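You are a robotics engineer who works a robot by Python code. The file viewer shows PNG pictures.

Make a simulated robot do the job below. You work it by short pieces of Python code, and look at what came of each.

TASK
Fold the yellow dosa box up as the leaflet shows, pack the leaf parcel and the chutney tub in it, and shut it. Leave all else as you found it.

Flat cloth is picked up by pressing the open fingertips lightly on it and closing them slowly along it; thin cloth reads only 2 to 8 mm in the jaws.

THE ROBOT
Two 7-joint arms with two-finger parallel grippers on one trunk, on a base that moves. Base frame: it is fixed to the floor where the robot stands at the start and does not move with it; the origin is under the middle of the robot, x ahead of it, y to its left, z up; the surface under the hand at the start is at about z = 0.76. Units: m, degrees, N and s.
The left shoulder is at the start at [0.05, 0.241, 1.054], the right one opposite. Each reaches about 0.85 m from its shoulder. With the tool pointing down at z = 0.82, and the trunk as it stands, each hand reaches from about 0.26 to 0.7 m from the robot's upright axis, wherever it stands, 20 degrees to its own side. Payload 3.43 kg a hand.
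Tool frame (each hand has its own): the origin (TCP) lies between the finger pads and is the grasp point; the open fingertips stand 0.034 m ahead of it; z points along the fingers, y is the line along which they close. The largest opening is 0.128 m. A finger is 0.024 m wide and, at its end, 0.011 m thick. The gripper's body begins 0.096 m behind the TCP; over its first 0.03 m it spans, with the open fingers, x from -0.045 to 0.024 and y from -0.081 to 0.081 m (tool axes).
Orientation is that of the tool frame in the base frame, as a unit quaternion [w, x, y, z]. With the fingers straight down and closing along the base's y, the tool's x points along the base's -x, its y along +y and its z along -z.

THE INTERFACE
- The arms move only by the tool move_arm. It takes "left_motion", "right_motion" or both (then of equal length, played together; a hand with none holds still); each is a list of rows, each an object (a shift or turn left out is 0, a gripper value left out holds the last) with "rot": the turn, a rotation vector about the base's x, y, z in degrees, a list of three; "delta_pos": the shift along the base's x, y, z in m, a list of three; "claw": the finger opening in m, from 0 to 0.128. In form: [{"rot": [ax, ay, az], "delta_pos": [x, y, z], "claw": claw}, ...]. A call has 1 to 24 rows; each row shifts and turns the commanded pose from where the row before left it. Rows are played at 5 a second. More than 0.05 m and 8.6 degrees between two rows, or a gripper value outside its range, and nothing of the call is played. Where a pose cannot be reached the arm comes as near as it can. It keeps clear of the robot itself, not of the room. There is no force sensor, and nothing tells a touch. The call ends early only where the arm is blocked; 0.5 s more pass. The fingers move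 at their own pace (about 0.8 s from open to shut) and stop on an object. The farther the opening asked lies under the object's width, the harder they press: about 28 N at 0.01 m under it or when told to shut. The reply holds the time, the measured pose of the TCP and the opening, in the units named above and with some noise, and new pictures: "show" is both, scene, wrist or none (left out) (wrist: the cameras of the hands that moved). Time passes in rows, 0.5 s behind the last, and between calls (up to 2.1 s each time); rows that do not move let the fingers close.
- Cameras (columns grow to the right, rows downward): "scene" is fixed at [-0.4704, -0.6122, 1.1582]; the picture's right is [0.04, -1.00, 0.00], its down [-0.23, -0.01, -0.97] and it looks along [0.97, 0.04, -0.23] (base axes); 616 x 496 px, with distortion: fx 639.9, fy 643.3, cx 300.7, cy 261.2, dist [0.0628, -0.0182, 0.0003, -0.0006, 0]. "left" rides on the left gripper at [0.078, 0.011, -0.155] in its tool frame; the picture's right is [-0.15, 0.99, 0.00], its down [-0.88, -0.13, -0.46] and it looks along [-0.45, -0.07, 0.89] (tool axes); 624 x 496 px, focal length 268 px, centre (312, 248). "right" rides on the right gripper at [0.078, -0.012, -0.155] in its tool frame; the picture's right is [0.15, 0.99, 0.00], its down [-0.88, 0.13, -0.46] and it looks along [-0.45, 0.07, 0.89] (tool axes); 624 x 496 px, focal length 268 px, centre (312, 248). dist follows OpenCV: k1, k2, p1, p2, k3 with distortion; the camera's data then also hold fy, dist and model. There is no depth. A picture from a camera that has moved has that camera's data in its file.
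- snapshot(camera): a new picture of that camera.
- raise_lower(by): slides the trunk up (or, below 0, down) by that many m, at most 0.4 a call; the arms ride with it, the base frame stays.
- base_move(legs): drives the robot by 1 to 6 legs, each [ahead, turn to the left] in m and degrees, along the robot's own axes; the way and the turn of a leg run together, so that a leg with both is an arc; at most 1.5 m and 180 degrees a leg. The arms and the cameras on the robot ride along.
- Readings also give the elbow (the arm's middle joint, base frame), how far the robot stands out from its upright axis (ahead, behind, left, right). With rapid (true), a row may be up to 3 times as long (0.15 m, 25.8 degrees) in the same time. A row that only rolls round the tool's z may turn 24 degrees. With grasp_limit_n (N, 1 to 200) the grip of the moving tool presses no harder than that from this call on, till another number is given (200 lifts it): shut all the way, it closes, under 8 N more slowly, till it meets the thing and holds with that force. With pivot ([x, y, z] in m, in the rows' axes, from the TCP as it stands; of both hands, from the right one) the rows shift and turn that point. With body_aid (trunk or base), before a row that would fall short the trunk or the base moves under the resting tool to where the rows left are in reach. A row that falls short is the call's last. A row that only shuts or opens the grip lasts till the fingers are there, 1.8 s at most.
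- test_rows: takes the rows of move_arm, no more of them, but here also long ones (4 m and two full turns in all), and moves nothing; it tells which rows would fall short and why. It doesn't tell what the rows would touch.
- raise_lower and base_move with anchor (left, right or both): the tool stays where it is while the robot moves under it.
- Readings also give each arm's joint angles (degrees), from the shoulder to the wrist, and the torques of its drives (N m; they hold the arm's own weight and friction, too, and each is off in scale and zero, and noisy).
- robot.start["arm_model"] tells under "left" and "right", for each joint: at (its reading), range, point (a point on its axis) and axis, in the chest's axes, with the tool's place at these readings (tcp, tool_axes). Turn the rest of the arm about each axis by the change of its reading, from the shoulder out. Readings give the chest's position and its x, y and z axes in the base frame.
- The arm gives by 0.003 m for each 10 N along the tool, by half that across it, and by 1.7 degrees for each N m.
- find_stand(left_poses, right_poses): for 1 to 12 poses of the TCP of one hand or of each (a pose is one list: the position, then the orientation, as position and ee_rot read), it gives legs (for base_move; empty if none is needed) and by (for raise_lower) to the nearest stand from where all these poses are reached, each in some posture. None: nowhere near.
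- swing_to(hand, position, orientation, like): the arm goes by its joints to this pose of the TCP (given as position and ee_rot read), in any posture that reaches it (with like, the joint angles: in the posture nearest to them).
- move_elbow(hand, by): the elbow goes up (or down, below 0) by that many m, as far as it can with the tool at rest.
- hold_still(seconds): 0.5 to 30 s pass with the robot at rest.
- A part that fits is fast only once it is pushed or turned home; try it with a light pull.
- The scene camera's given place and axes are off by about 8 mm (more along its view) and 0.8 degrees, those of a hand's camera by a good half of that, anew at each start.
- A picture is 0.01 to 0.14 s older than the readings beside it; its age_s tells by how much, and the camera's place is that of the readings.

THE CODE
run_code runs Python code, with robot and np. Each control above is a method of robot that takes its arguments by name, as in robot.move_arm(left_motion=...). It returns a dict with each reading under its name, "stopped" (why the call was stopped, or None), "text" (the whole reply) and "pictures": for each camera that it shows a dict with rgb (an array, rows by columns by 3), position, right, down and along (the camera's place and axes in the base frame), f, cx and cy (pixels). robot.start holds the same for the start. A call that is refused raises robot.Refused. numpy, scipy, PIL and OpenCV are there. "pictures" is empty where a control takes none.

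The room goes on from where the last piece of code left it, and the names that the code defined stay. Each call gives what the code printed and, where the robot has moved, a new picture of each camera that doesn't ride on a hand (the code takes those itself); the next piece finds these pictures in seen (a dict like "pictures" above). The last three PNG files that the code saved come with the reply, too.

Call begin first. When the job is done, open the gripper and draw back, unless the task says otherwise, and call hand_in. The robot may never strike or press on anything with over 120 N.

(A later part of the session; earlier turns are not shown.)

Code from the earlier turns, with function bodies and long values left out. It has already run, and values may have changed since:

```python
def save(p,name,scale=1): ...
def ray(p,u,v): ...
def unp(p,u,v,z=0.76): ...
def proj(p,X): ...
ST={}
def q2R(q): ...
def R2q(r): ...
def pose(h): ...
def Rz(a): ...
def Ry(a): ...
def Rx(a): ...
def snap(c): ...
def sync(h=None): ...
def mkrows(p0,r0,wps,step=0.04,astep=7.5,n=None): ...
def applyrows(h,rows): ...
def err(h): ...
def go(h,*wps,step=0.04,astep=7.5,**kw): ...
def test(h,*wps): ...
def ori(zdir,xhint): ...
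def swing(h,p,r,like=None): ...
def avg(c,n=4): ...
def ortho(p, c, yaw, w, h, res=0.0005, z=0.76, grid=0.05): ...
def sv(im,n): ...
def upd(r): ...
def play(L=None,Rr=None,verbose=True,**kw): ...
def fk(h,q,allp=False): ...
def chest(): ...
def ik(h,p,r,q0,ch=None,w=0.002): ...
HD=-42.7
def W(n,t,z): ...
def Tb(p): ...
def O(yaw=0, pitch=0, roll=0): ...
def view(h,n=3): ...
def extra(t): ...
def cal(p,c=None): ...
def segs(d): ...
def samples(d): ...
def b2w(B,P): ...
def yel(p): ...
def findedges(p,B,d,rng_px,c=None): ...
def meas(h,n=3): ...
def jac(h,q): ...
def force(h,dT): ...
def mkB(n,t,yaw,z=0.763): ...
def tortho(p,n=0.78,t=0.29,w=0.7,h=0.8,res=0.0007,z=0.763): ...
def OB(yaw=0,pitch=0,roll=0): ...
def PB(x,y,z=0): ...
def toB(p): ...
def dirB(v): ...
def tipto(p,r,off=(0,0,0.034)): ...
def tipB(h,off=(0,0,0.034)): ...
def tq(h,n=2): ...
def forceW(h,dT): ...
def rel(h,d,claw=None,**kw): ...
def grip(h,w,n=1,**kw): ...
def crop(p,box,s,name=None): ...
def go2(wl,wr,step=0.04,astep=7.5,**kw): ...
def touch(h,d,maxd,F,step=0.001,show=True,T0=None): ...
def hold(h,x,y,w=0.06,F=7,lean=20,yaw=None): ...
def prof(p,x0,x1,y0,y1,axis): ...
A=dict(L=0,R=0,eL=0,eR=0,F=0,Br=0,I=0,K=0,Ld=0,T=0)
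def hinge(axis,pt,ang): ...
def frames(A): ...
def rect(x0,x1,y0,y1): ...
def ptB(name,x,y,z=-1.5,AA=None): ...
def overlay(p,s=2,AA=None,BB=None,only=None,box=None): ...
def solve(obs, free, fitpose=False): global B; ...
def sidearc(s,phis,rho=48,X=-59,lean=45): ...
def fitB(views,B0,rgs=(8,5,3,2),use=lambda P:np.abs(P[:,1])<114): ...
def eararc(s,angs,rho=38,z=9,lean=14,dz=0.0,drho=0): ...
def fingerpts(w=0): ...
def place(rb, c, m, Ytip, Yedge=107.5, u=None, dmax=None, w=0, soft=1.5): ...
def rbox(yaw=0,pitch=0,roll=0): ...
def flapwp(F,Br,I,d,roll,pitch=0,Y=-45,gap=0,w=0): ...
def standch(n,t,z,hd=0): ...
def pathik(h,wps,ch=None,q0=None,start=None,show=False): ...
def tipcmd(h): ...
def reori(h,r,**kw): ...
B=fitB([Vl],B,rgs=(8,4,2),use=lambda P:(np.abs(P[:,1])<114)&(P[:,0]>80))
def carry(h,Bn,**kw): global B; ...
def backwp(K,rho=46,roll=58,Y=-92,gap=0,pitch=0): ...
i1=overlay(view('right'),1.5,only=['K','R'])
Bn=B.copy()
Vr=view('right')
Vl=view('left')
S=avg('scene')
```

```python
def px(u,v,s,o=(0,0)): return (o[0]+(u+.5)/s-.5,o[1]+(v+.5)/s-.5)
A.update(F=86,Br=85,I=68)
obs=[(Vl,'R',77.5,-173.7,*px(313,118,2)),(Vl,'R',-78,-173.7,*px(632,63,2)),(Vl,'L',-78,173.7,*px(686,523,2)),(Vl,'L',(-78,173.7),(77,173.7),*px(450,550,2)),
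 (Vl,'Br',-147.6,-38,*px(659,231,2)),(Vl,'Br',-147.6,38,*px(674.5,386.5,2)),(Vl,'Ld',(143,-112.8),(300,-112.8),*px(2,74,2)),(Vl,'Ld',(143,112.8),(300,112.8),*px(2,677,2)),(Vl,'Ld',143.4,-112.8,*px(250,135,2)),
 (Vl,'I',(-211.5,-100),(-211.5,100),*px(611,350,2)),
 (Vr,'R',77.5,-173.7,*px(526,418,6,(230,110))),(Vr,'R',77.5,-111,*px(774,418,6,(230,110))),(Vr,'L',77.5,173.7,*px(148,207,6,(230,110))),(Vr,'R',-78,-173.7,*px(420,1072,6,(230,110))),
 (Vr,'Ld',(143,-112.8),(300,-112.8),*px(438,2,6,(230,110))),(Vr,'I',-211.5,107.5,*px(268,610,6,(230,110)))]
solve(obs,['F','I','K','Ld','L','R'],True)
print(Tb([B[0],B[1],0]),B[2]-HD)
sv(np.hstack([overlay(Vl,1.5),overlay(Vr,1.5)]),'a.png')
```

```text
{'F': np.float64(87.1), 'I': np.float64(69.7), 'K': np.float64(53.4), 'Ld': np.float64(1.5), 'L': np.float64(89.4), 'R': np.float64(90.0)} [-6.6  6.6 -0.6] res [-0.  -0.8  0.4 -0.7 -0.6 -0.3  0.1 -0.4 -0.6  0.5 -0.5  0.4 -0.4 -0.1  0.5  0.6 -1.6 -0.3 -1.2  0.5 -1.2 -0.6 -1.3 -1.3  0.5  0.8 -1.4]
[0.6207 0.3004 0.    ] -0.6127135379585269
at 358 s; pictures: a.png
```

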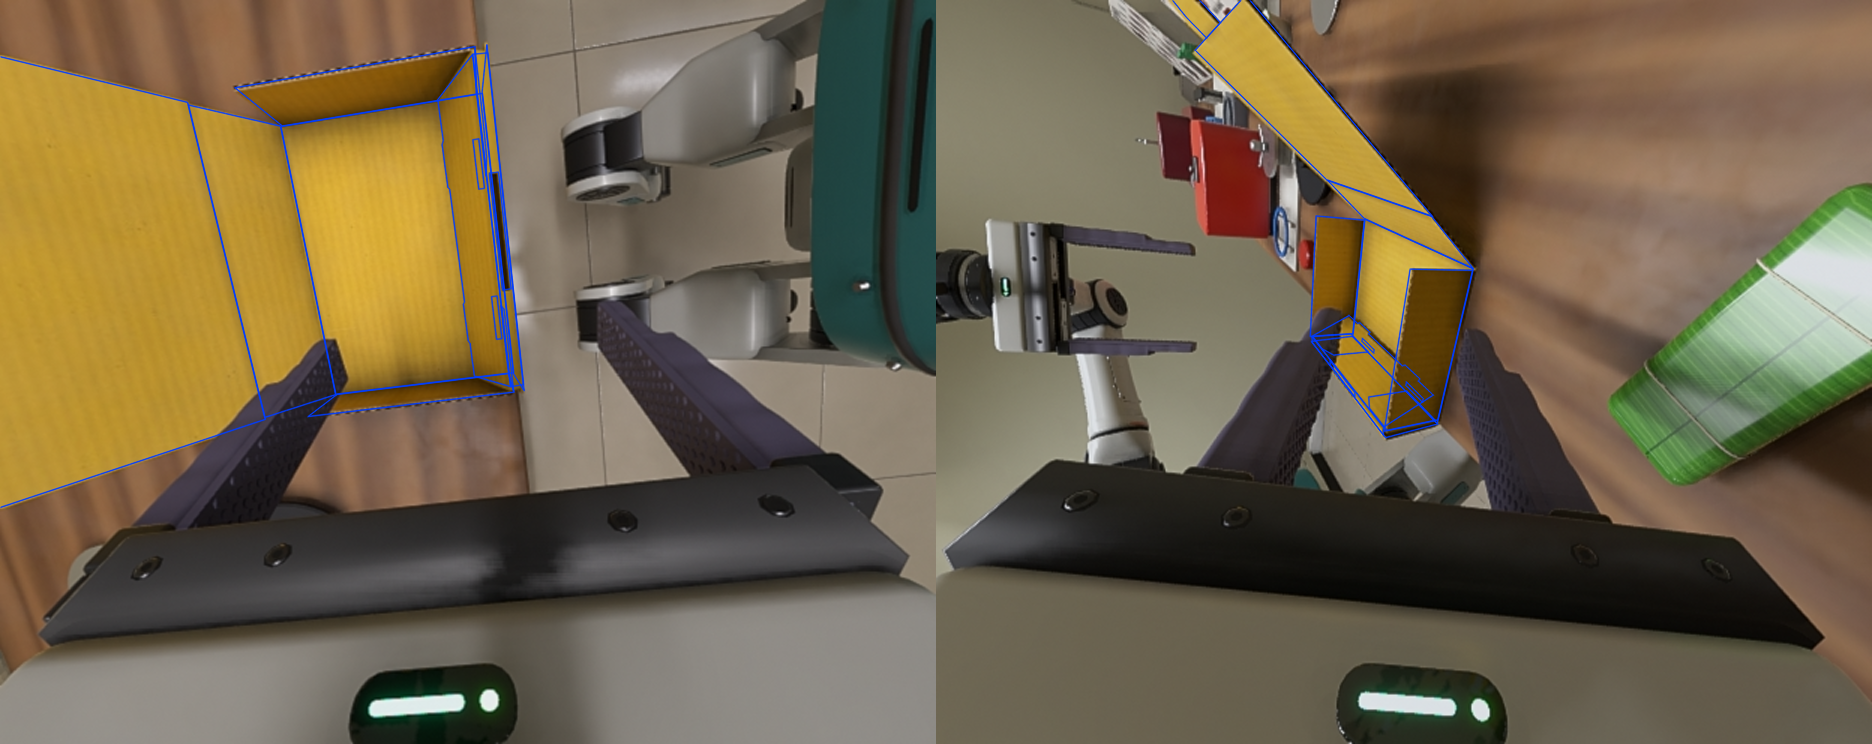

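```python
r=OB(90,0,-15)
go('left',(tipto(PB(-64,55,85),r),r,0.08))
sync('left')
go('left',(tipto(PB(-64,48,40),r),r),(tipto(PB(-64,45,12),r),r),step=0.015);print(tipB('left'))
rr=OB(180,-30,15)
wp=[(tipto(PB(0,-170,130),OB(180,-10,40)),OB(180,-10,40),0),(tipto(PB(-85,-62,85),rr),rr)]
print(test('right',*wp));go('right',*wp)
Vr=view('right');sv(overlay(Vr,2,only=['floor','I','Br']),'a.png')
```

```text
left pos [ 0.6575 -0.1079  0.8769] err mm [ 0.4  2.  -3.9] deg [-0.1 -0.1  0.1] open 0.0797 t 359.4
left pos [ 0.6479 -0.117   0.808 ] err mm [-2.3  0.2  0.2] deg [-0.1 -0.1  0.1] open 0.0797 t 360.9
[-65.6826  43.5421  12.1545]
every row is in reach
right pos [ 0.5607 -0.2036  0.8775] err mm [-1.9  0.6  1.1] deg [0.2 0.  0.2] open 0.0001 t 363.0
at 363 s; pictures: scene, a.png
```

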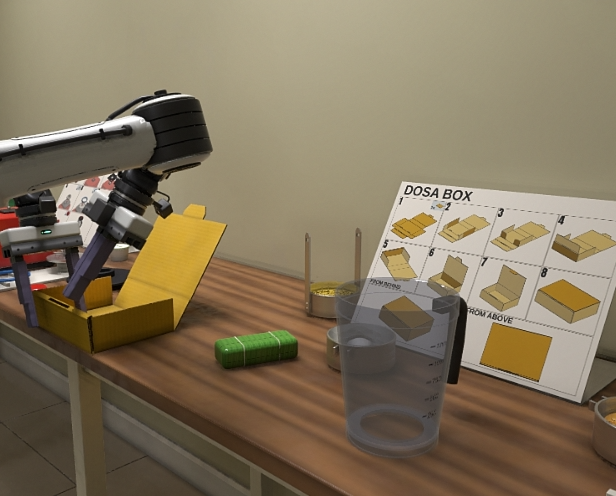

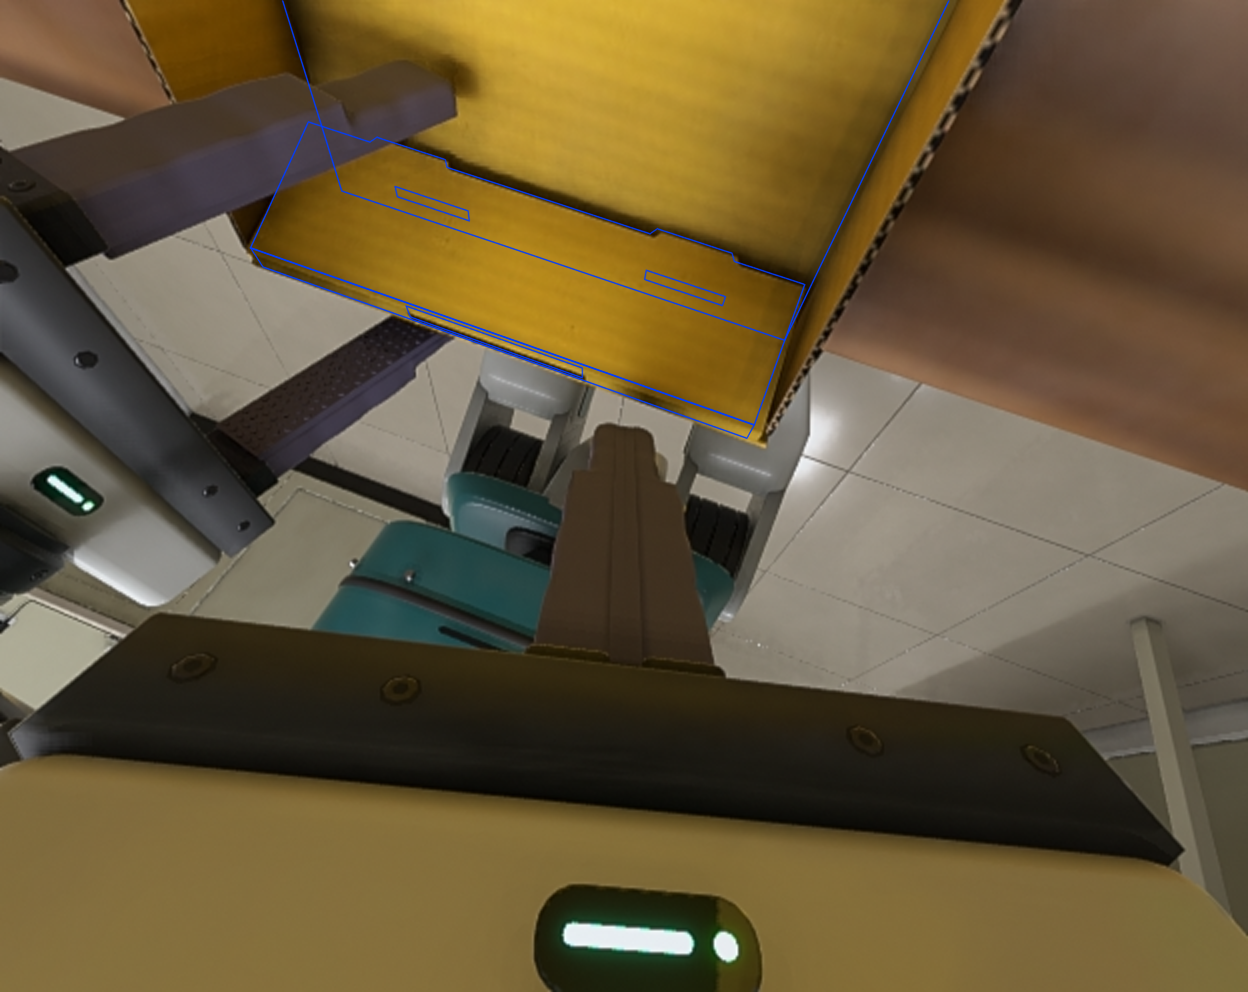

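```python
def foot(p=None,s=3.2): return crop(p or view('right'),(140,50,420,200),s)
ims=[]
grip('left',0.045,grasp_limit_n=25);grip('left',0.034)
for w in(0.026,0.021,0.017,0.0135):
    grip('left',w);ims.append(foot())
sv(np.vstack([np.hstack(ims[:2]),np.hstack(ims[2:])]),'a.png')
```

```text
left pos [ 0.6495 -0.1175  0.8098] err mm [-0.7 -0.3  2. ] deg [-0.1  0.5  0.1] open 0.0446 t 364.1
left pos [ 0.6494 -0.1175  0.8097] err mm [-0.8 -0.3  1.9] deg [-0.1  0.5 -0. ] open 0.0329 t 364.9
left pos [ 0.6494 -0.1175  0.8097] err mm [-0.8 -0.3  1.9] deg [-0.1  0.5 -0. ] open 0.0237 t 365.5
left pos [ 0.6494 -0.1175  0.8097] err mm [-0.8 -0.3  1.9] deg [-0.2  0.4  0. ] open 0.0213 t 366.1
left pos [ 0.6494 -0.1176  0.8099] err mm [-0.8 -0.4  2.1] deg [-0.3  0.1  0. ] open 0.0181 t 366.9
left pos [ 0.6493 -0.1177  0.8097] err mm [-0.9 -0.5  1.9] deg [-0.  0.  0.] open 0.0158 t 367.5
at 368 s; pictures: scene, a.png
```

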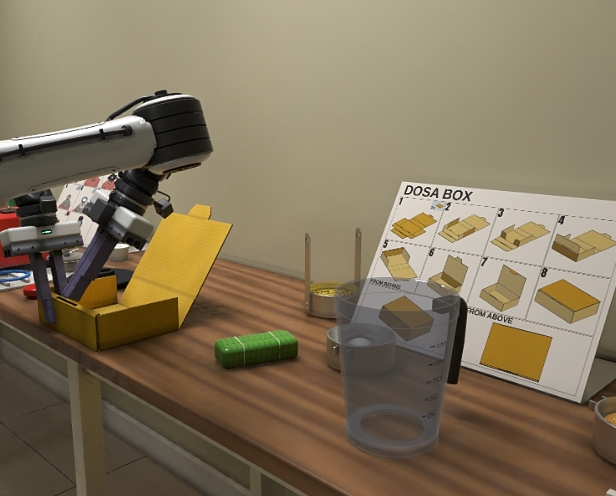

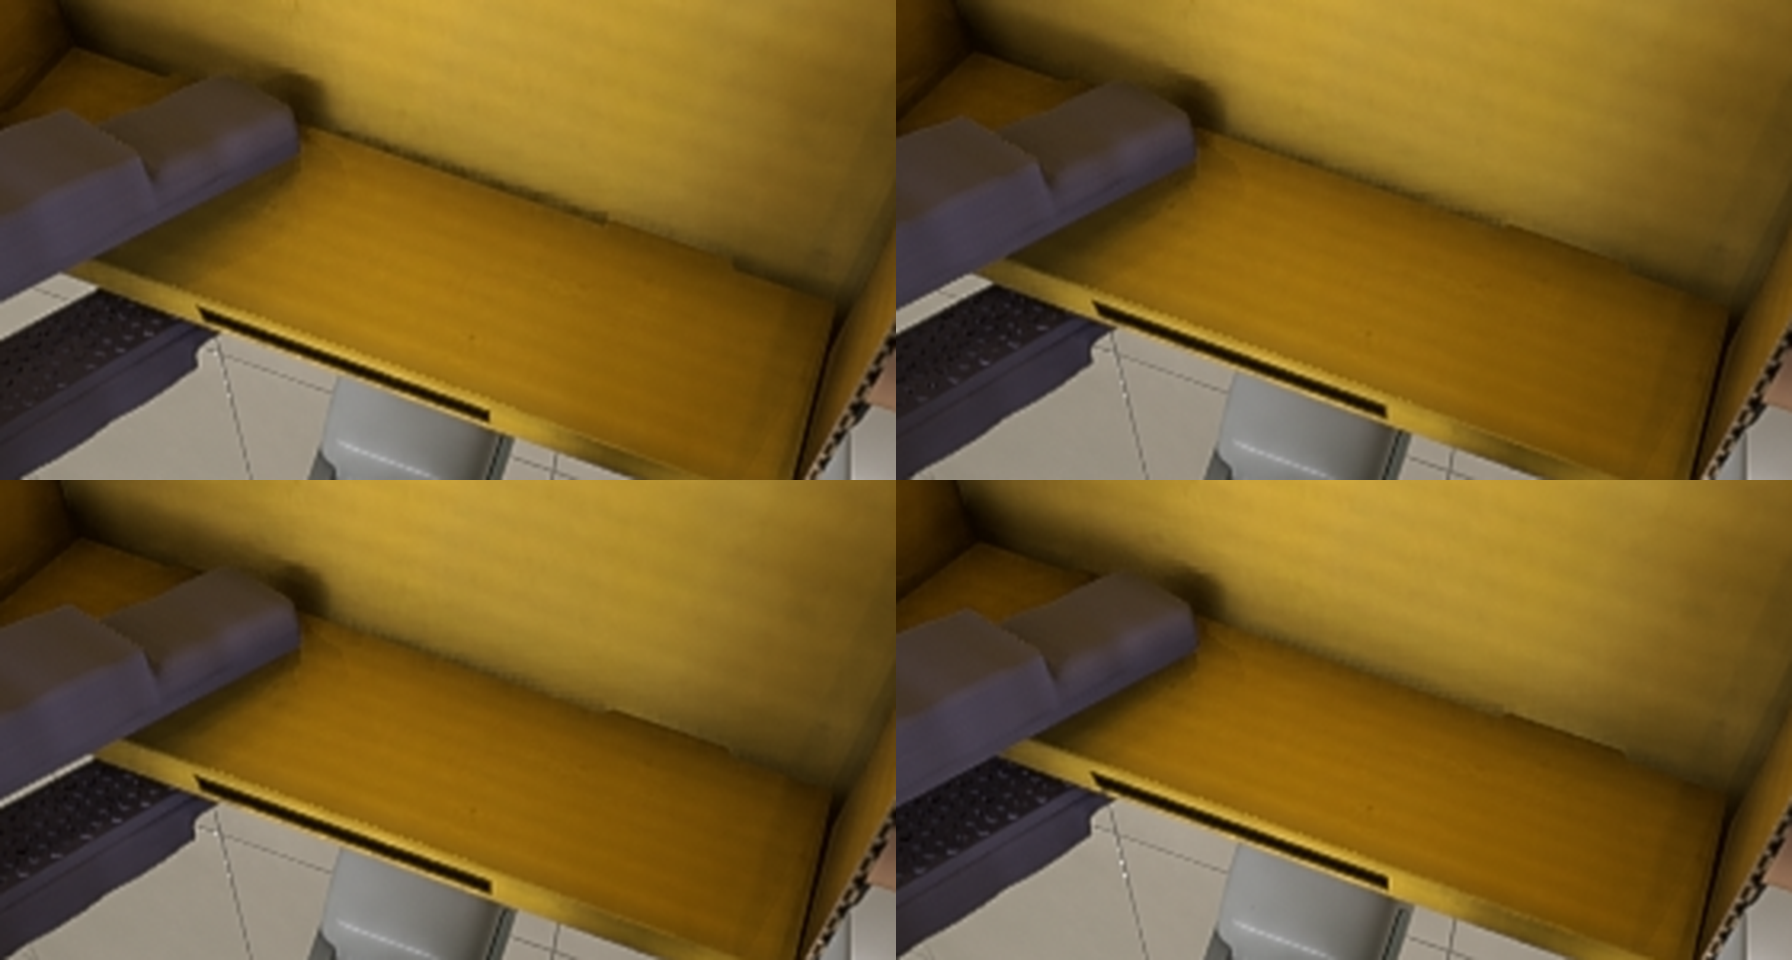

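```python
ims=[]
for w in(0.010,0.0065):
    grip('left',w);ims.append(foot())
Vl=view('left');Vr=view('right')
sv(np.vstack(ims),'a.png');sv(np.hstack([overlay(Vl,1.5,only=['floor','R','L']),overlay(Vr,1.5,only=['floor','R','L'])]),'b.png')
```

```text
left pos [ 0.6491 -0.1175  0.8101] err mm [-1.1 -0.3  2.3] deg [-0.1 -0.1 -0.1] open 0.0131 t 367.9
left pos [ 0.6496 -0.1169  0.8085] err mm [-0.6  0.3  0.7] deg [-0.1  0.1 -0.1] open 0.011 t 368.6
at 369 s; pictures: scene, a.png, b.png
```

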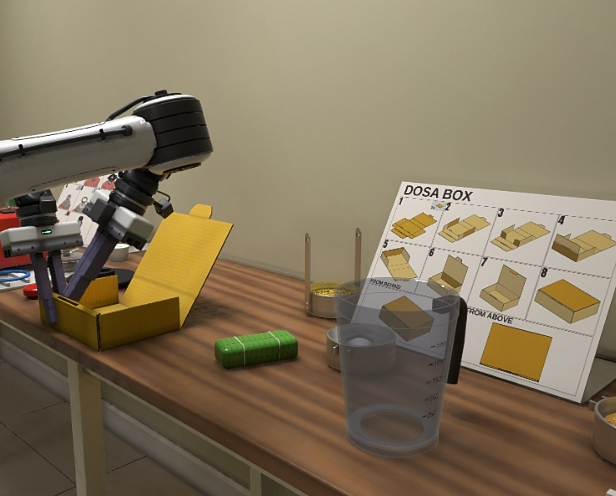

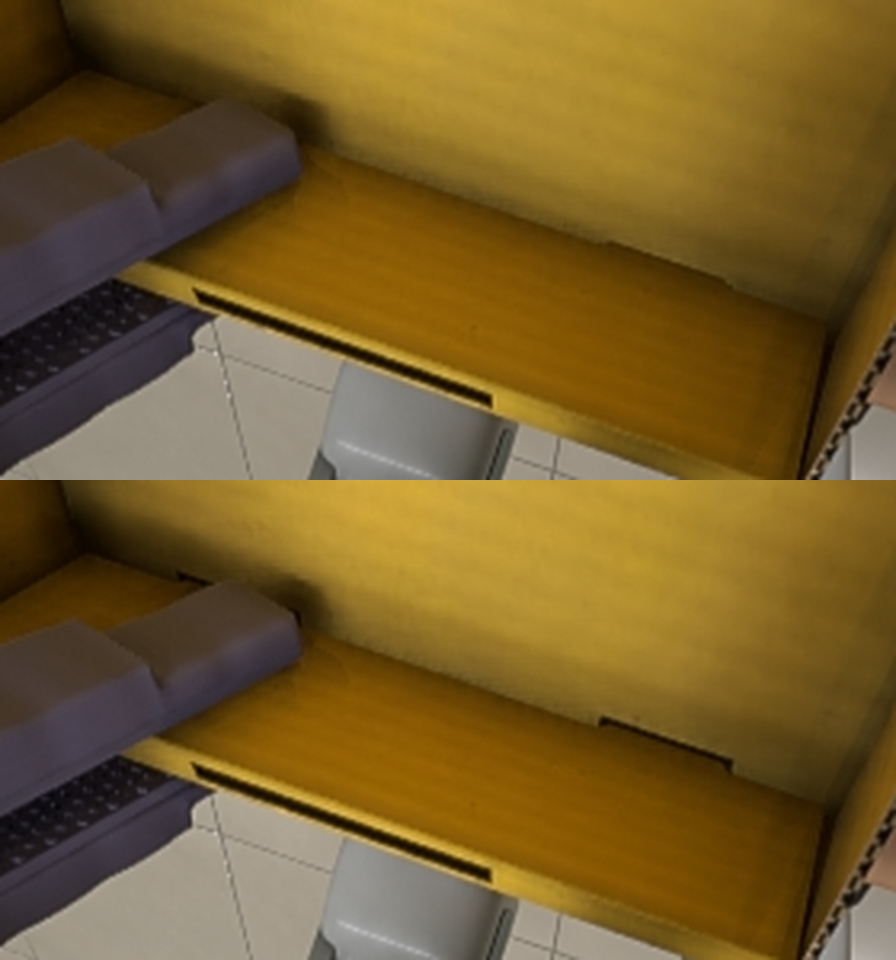

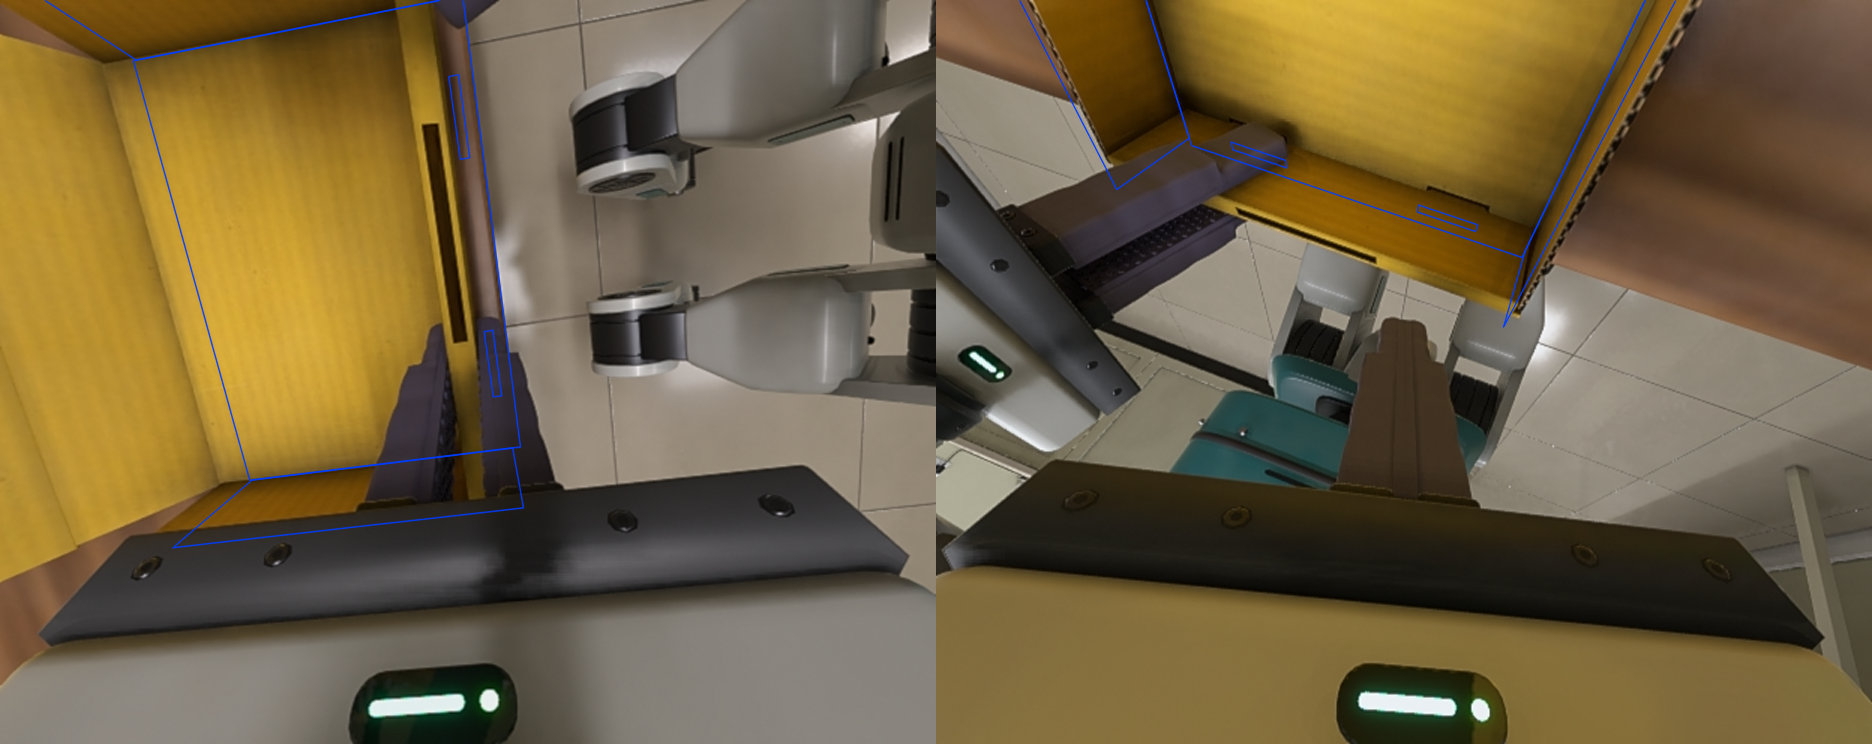

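```python
A.update(F=90,Br=82,I=98)
B[:2]+=dirB([0.0125,0,0])[:2]
obs=[(Vr,'floor',-71.1,-43,*px(1428-936,187,1.5)),(Vr,'floor',-71.1,-79.7,*px(1490-936,207,1.5)),(Vr,'floor',-71.1,79.7,*px(1229-936,119,1.5)),(Vl,'Br',-147.6,-38,*px(430,124,1.5)),(Vl,'Br',-147.6,38,*px(460,342,1.5)),(Vl,'R',(77.5,-111),(77.5,-173),*px(106,62,1.5))]
solve(obs,[],True)
print(tipB('left'))
rr=OB(180,-8,12)
go('right',(tipto(PB(-76,-62,85),rr),rr),(tipto(PB(-76,-62,72),rr),rr),step=0.01)
print(tipB('right'))
grip('left',0.004,grasp_limit_n=6)
Vr0=view('right');TR0=tq('right',3)
ok,_=touch('right',[0,0,-1],0.022,12,show=2,T0=TR0)
Vr1=view('right')
sv(np.hstack([crop(Vr0,(100,90,460,330),2.5),crop(Vr1,(100,90,460,330),2.5)]),'a.png')
```

```text
{} [ 0.6 -2.2 -0.3] res [-3.  -3.  -2.8 -2.3 -2.  -1.9  1.  -2.2  1.7 -4.  -0.8]
[-79.3374  45.4558  12.6805]
right pos [ 0.5673 -0.2099  0.869 ] err mm [-3.1  1.9  1.1] deg [ 0.   0.3 -0.1] open 0.0001 t 370.0
[-79.6142 -62.8518  73.0661]
left pos [ 0.6495 -0.1168  0.8086] err mm [-0.7  0.4  0.8] deg [-0.2 -0.1 -0.2] open 0.0114 t 370.6
   0 tip [-78.5 -62.5  70.5] lag -0.5 F [ 0.4 -1.1  1. ]
   1 tip [-80.2 -62.1  69.7] lag -0.3 F [ 0.1 -1.1  1.1]
   2 tip [-79.1 -62.5  69.3] lag 0.3 F [-0.  -1.2  1.2]
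   3 tip [-79.9 -63.8  67.6] lag -0.4 F [-0.1 -0.1  0.4]
   4 tip [-76.6 -62.2  65.8] lag -1.2 F [ 0.1 -1.   0.8]
   5 tip [-77.5 -62.5  64.4] lag -1.6 F [ 0.2 -1.   1.6]
   6 tip [-77.7 -62.5  64.1] lag -0.9 F [0.8 2.3 1.5]
   7 tip [-78.5 -62.4  64.7] lag 0.7 F [-0.9  2.   3.9]
   8 tip [-78.5 -62.3  64.6] lag 1.6 F [1.2 2.8 3.3]
   9 tip [-78.7 -62.4  64.2] lag 2.2 F [1.  2.3 5.6]
   10 tip [-78.6 -62.3  64.2] lag 3.2 F [1.  2.2 5.5]
   11 tip [-77.4 -62.5  64. ] lag 4.0 F [0.6 1.5 8.1]
   12 tip [-77.6 -61.1  62.7] lag 3.7 F [ 0.2 -2.7 10.5]
   13 tip [-77.6 -61.1  62.5] lag 4.5 F [ 0.1  1.6 10.5]
   14 tip [-77.6 -61.1  62.3] lag 5.3 F [-1.  -1.7 13.7]
right touch: tip [-77.6 -61.1  62.3] lag 5.3 F [-1.  -1.7 13.7]
at 377 s; pictures: scene, a.png
```

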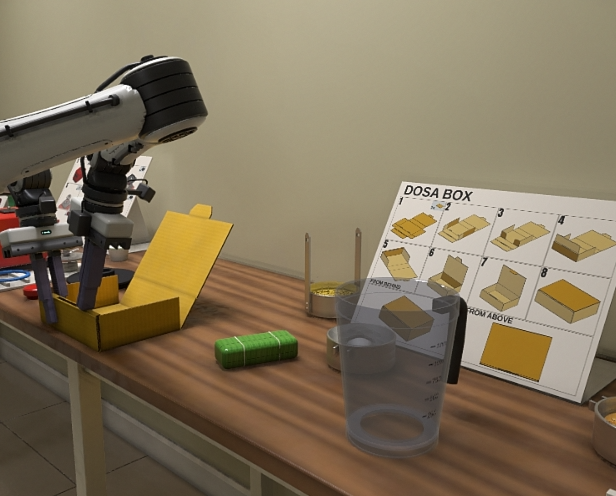

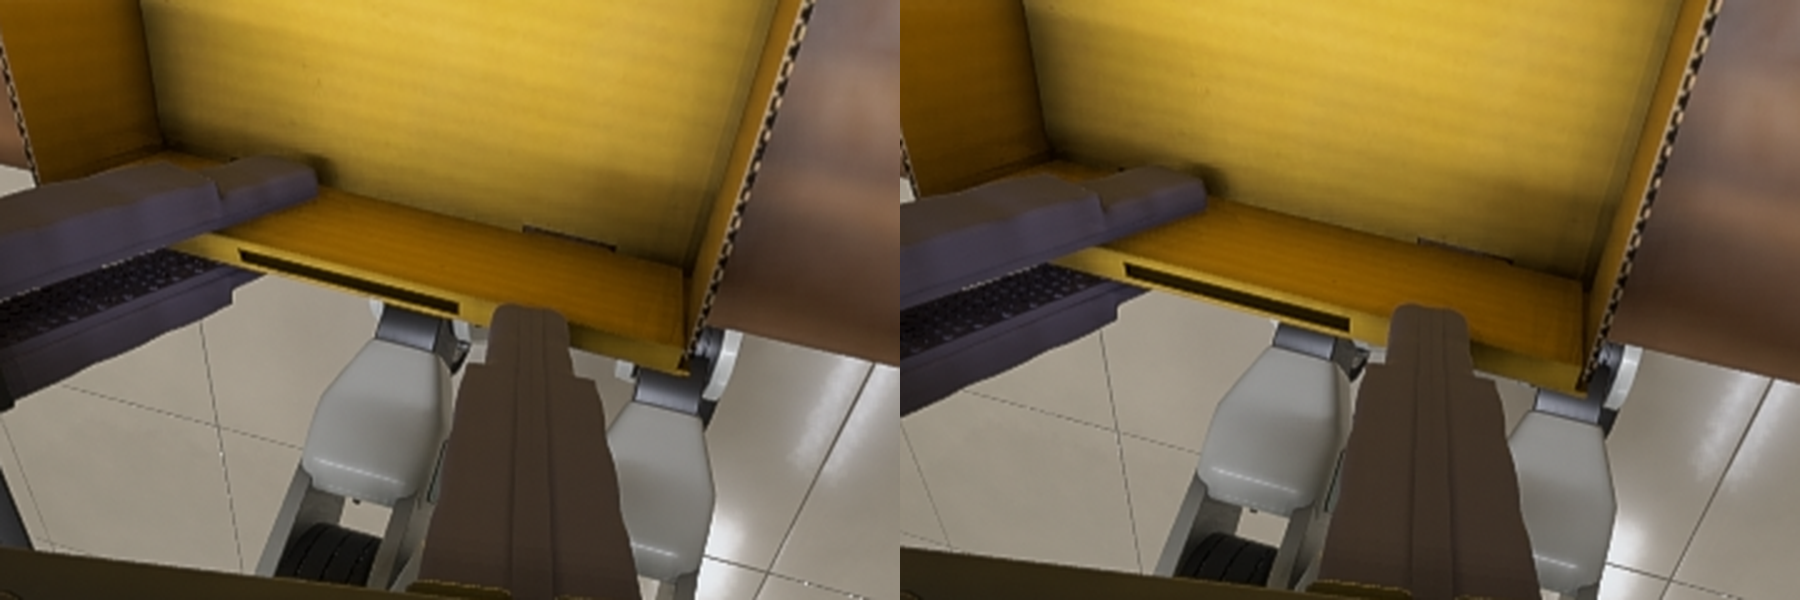

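```python
grip('left',0.018,grasp_limit_n=25)
rel('right',[0,0,-2])
print(tipB('right'),Rz(-B[2]).apply(forceW('right',tq('right')-TR0)))
Vr0=view('right')
upd(robot.hold_still(seconds=15))
print(tipB('right'),Rz(-B[2]).apply(forceW('right',tq('right')-TR0)))
grip('left',0.03)
Vr1=view('right')
sv(np.hstack([crop(Vr0,(100,90,460,330),2.5),crop(Vr1,(100,90,460,330),2.5)]),'a.png')
```

```text
left pos [ 0.6487 -0.1187  0.8084] err mm [-1.5 -1.5  0.6] deg [-0.2  0.  -0.2] open 0.0187 t 378.3
right pos [ 0.5693 -0.21    0.8592] err mm [-1.1  1.8  8.3] deg [ 0.1  0.  -0.1] open 0.0001 t 378.6
[-77.9975 -61.4316  63.2753] [-0.3011 -3.819  15.7876]
[-77.8924 -61.1487  62.9569] [ 0.1271 -1.7968 13.8133]
left pos [ 0.6483 -0.1185  0.8089] err mm [-1.9 -1.3  1.1] deg [-0.2  0.  -0.2] open 0.0297 t 394.3
at 394 s; pictures: scene, a.png
```

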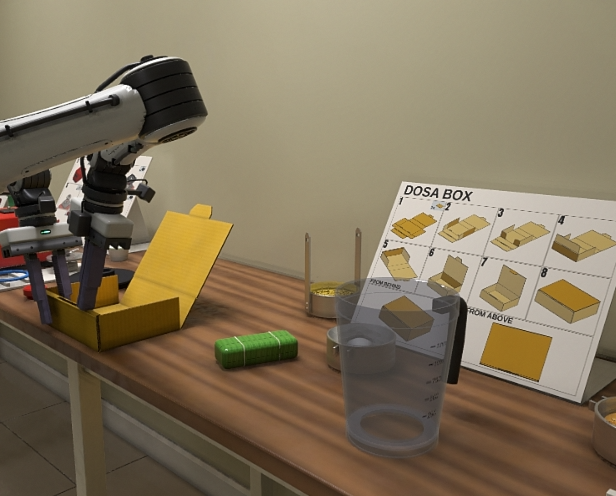

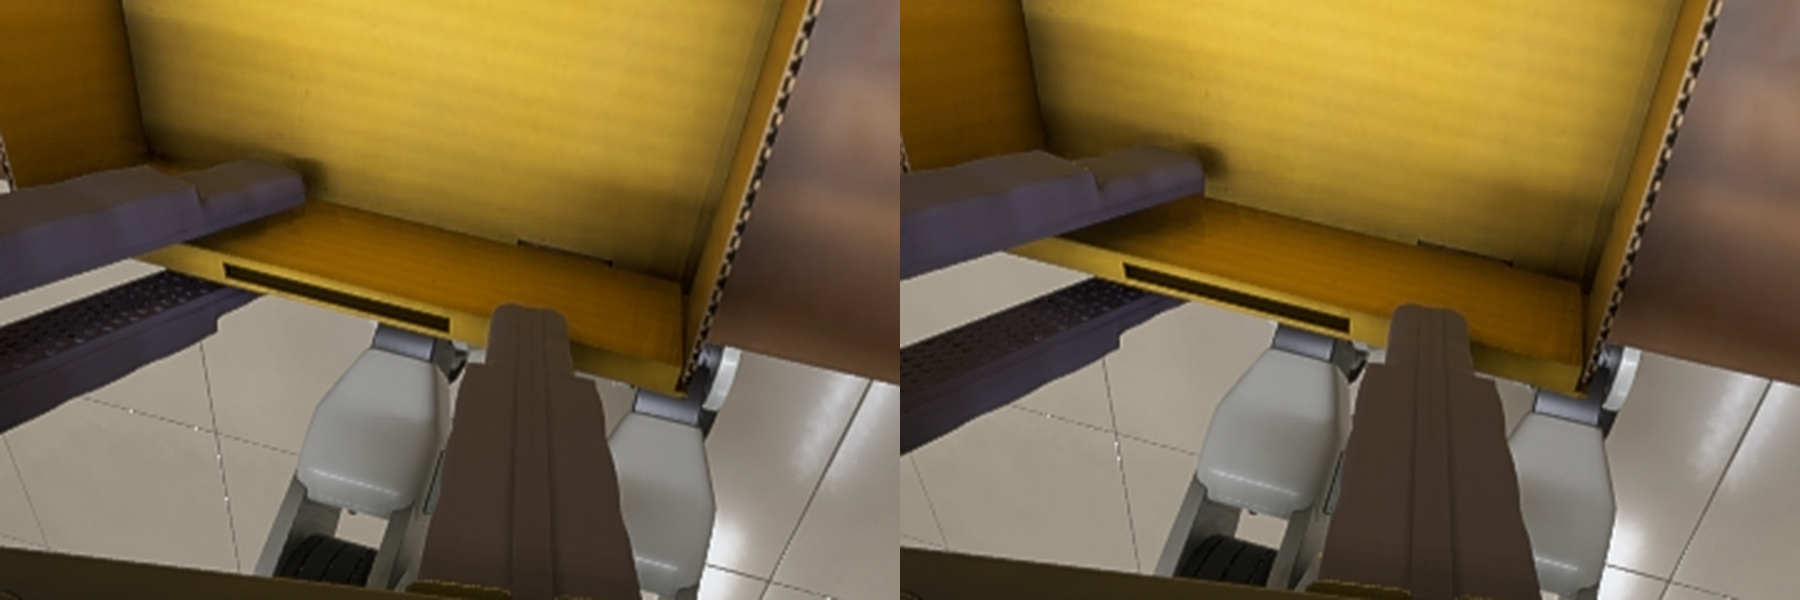

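```python
rel('right',[0,0,6],step=0.002);rel('right',[0,0,12],step=0.003)
Vr0=view('right')
rr=OB(180,-30,15)
go('right',(tipto(PB(-97,-62,85),rr),rr),step=0.01)
Vr1=view('right')
upd(robot.hold_still(seconds=8))
Vr2=view('right')
sv(np.vstack([foot(Vr1,5),foot(Vr2,5)]),'a.png');crop(Vr0,(100,90,460,330),3,'b.png');
```

```text
right pos [ 0.5692 -0.2108  0.8591] err mm [-1.2  1.   2.2] deg [ 0.  -0.1 -0.2] open 0.0001 t 395.1
right pos [ 0.5692 -0.2114  0.8701] err mm [-1.2  0.4  1.2] deg [ 0.  -0.1 -0. ] open 0.0001 t 396.2
right pos [ 0.563  -0.2057  0.8757] err mm [-0.6  0.5 -0.7] deg [0.2 0.2 0.3] open 0.0001 t 397.4
at 405 s; pictures: scene, a.png, b.png
```

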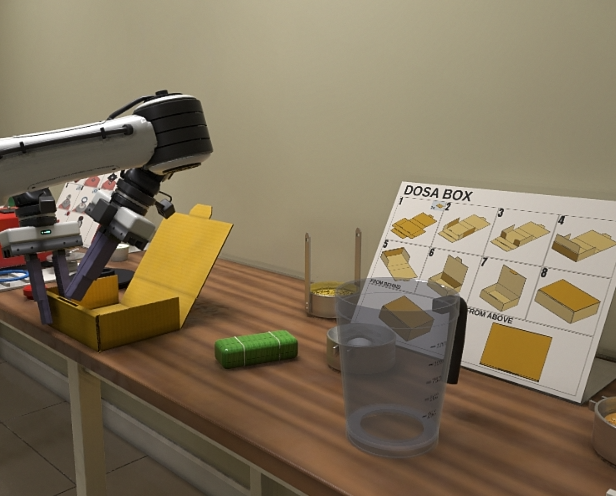

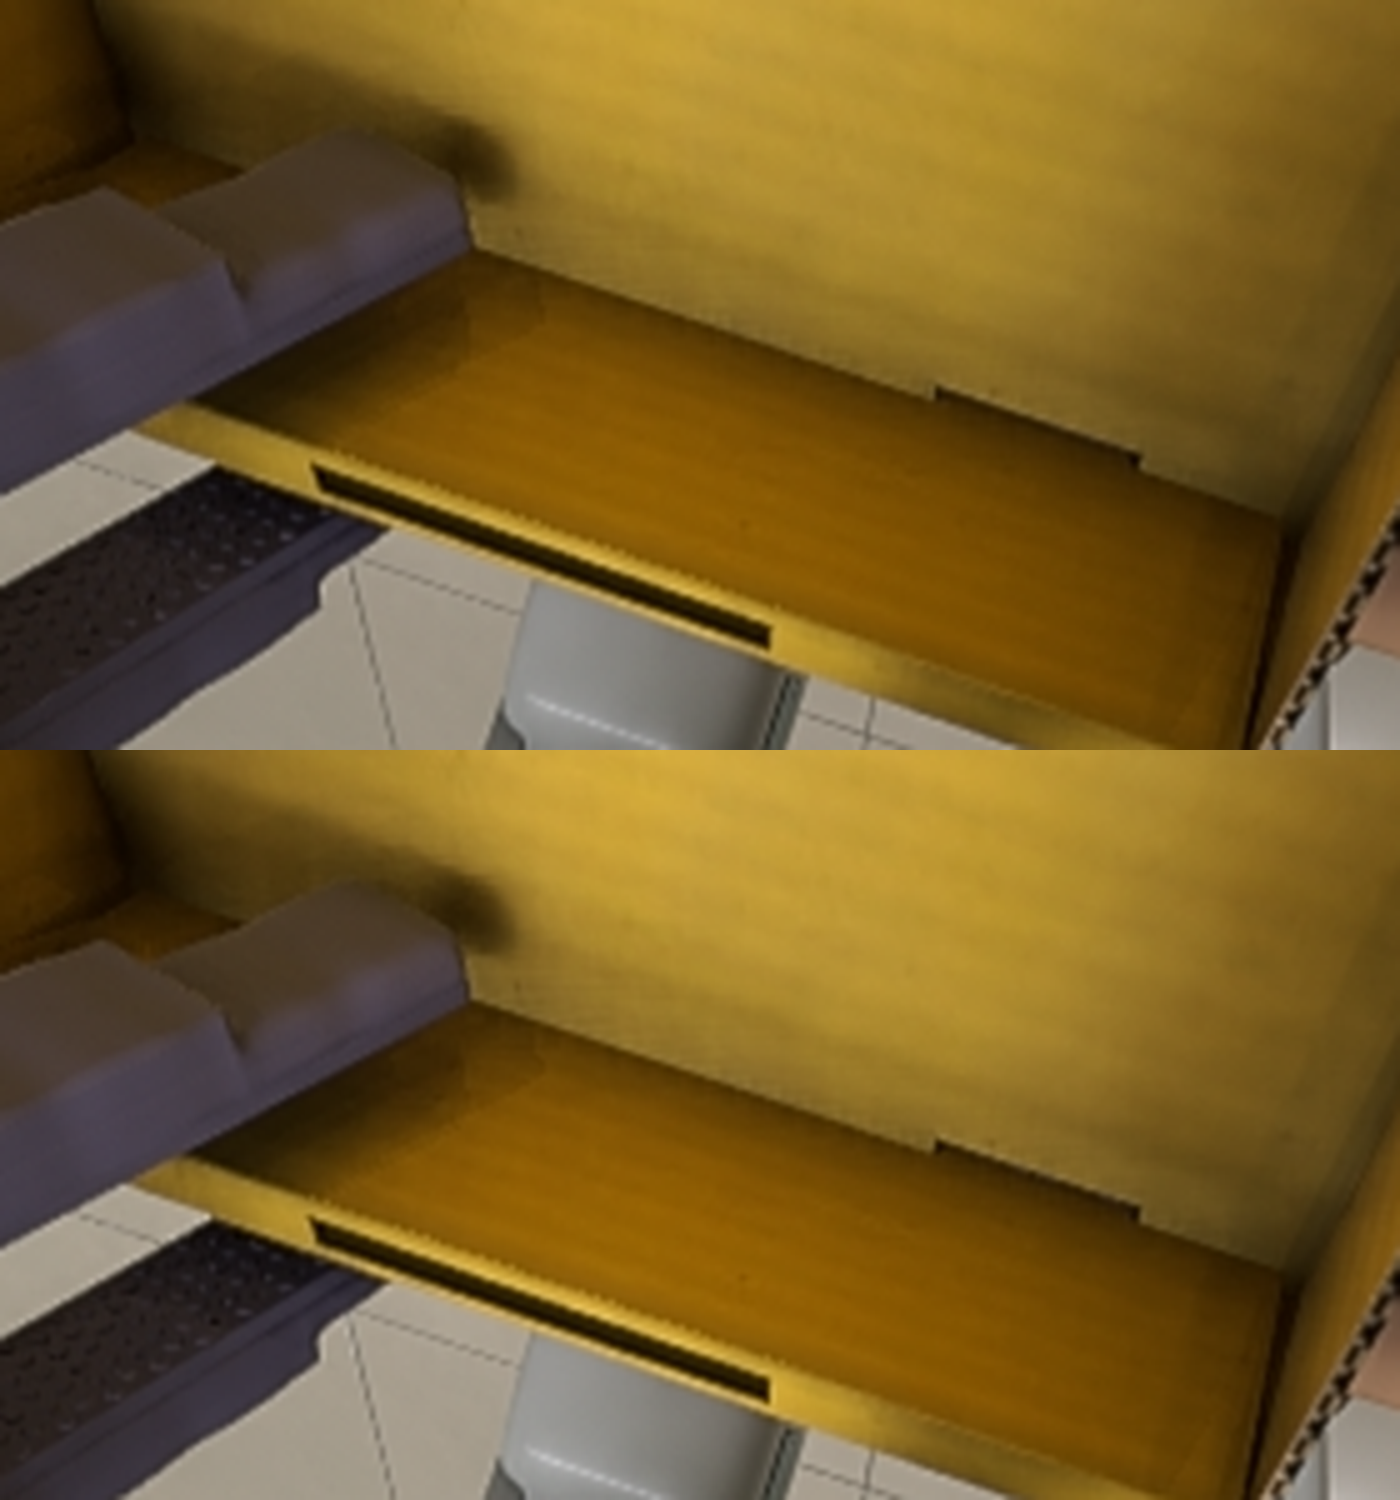

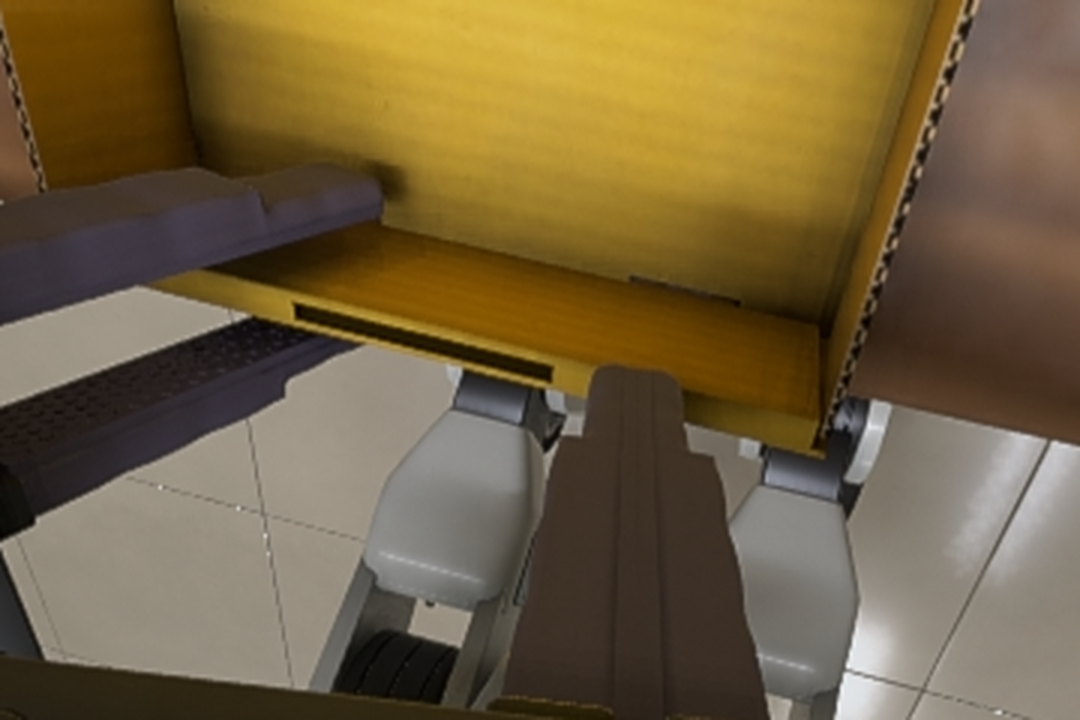

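```python
grip('left',0.04,grasp_limit_n=200)
rel('left',[0,15,100],step=0.02)
go('right',(tipto(PB(-60,-150,140),OB(180,-10,35)),OB(180,-10,35)),(tipto(PB(0,-230,170),OB(180,0,55)),OB(180,0,55),0.05))
go('left',(tipto(PB(-70,120,190),OB(110,0,-20)),OB(110,0,-20),0.128))
upd(robot.raise_lower(by=0.04));upd(robot.base_move(legs=[[0.04,0]]));sync();print(Tb(ST['chest position']),ST['robot x, y, heading'])
go('left',(tipto(PB(20,90,215),OB(90,0,-20)),OB(90,0,-20),0.128))
go('right',(tipto(PB(90,-210,150),OB(180,0,70)),OB(180,0,70),0.05))
A.update(Br=90,I=90)
Vl=view('left');Vr=view('right')
sv(overlay(Vl,2),'a.png');sv(overlay(Vr,2),'b.png')
```

```text
left pos [ 0.6488 -0.1188  0.8085] err mm [-1.4 -1.6  0.7] deg [-0.2 -0.  -0.1] open 0.0396 t 406.2
left pos [ 0.6579 -0.1076  0.9086] err mm [-2.7 -1.3  0.8] deg [-0.2  0.1 -0.1] open 0.0396 t 407.9
right pos [ 0.4884 -0.3969  0.956 ] err mm [-3.2  0.7  3.5] deg [-0.1 -0.1 -0.1] open 0.05 t 409.9
left pos [ 0.7074 -0.0671  0.9853] err mm [-2.3  0.3  0.4] deg [-0.1  0.2 -0. ] open 0.1276 t 411.2
[0.2434 0.2851 1.1053] [0.3724, 0.0453, -42.7]
left pos [ 0.7548 -0.153   1.0074] err mm [ 0.6 -1.8 -2.5] deg [-0.1 -0.2 -0.1] open 0.1276 t 414.5
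right pos [ 0.57   -0.4454  0.925 ] err mm [2.3 2.8 0.4] deg [ 0.1 -0.4 -0.1] open 0.05 t 415.5
at 415 s; pictures: scene, a.png, b.png
```

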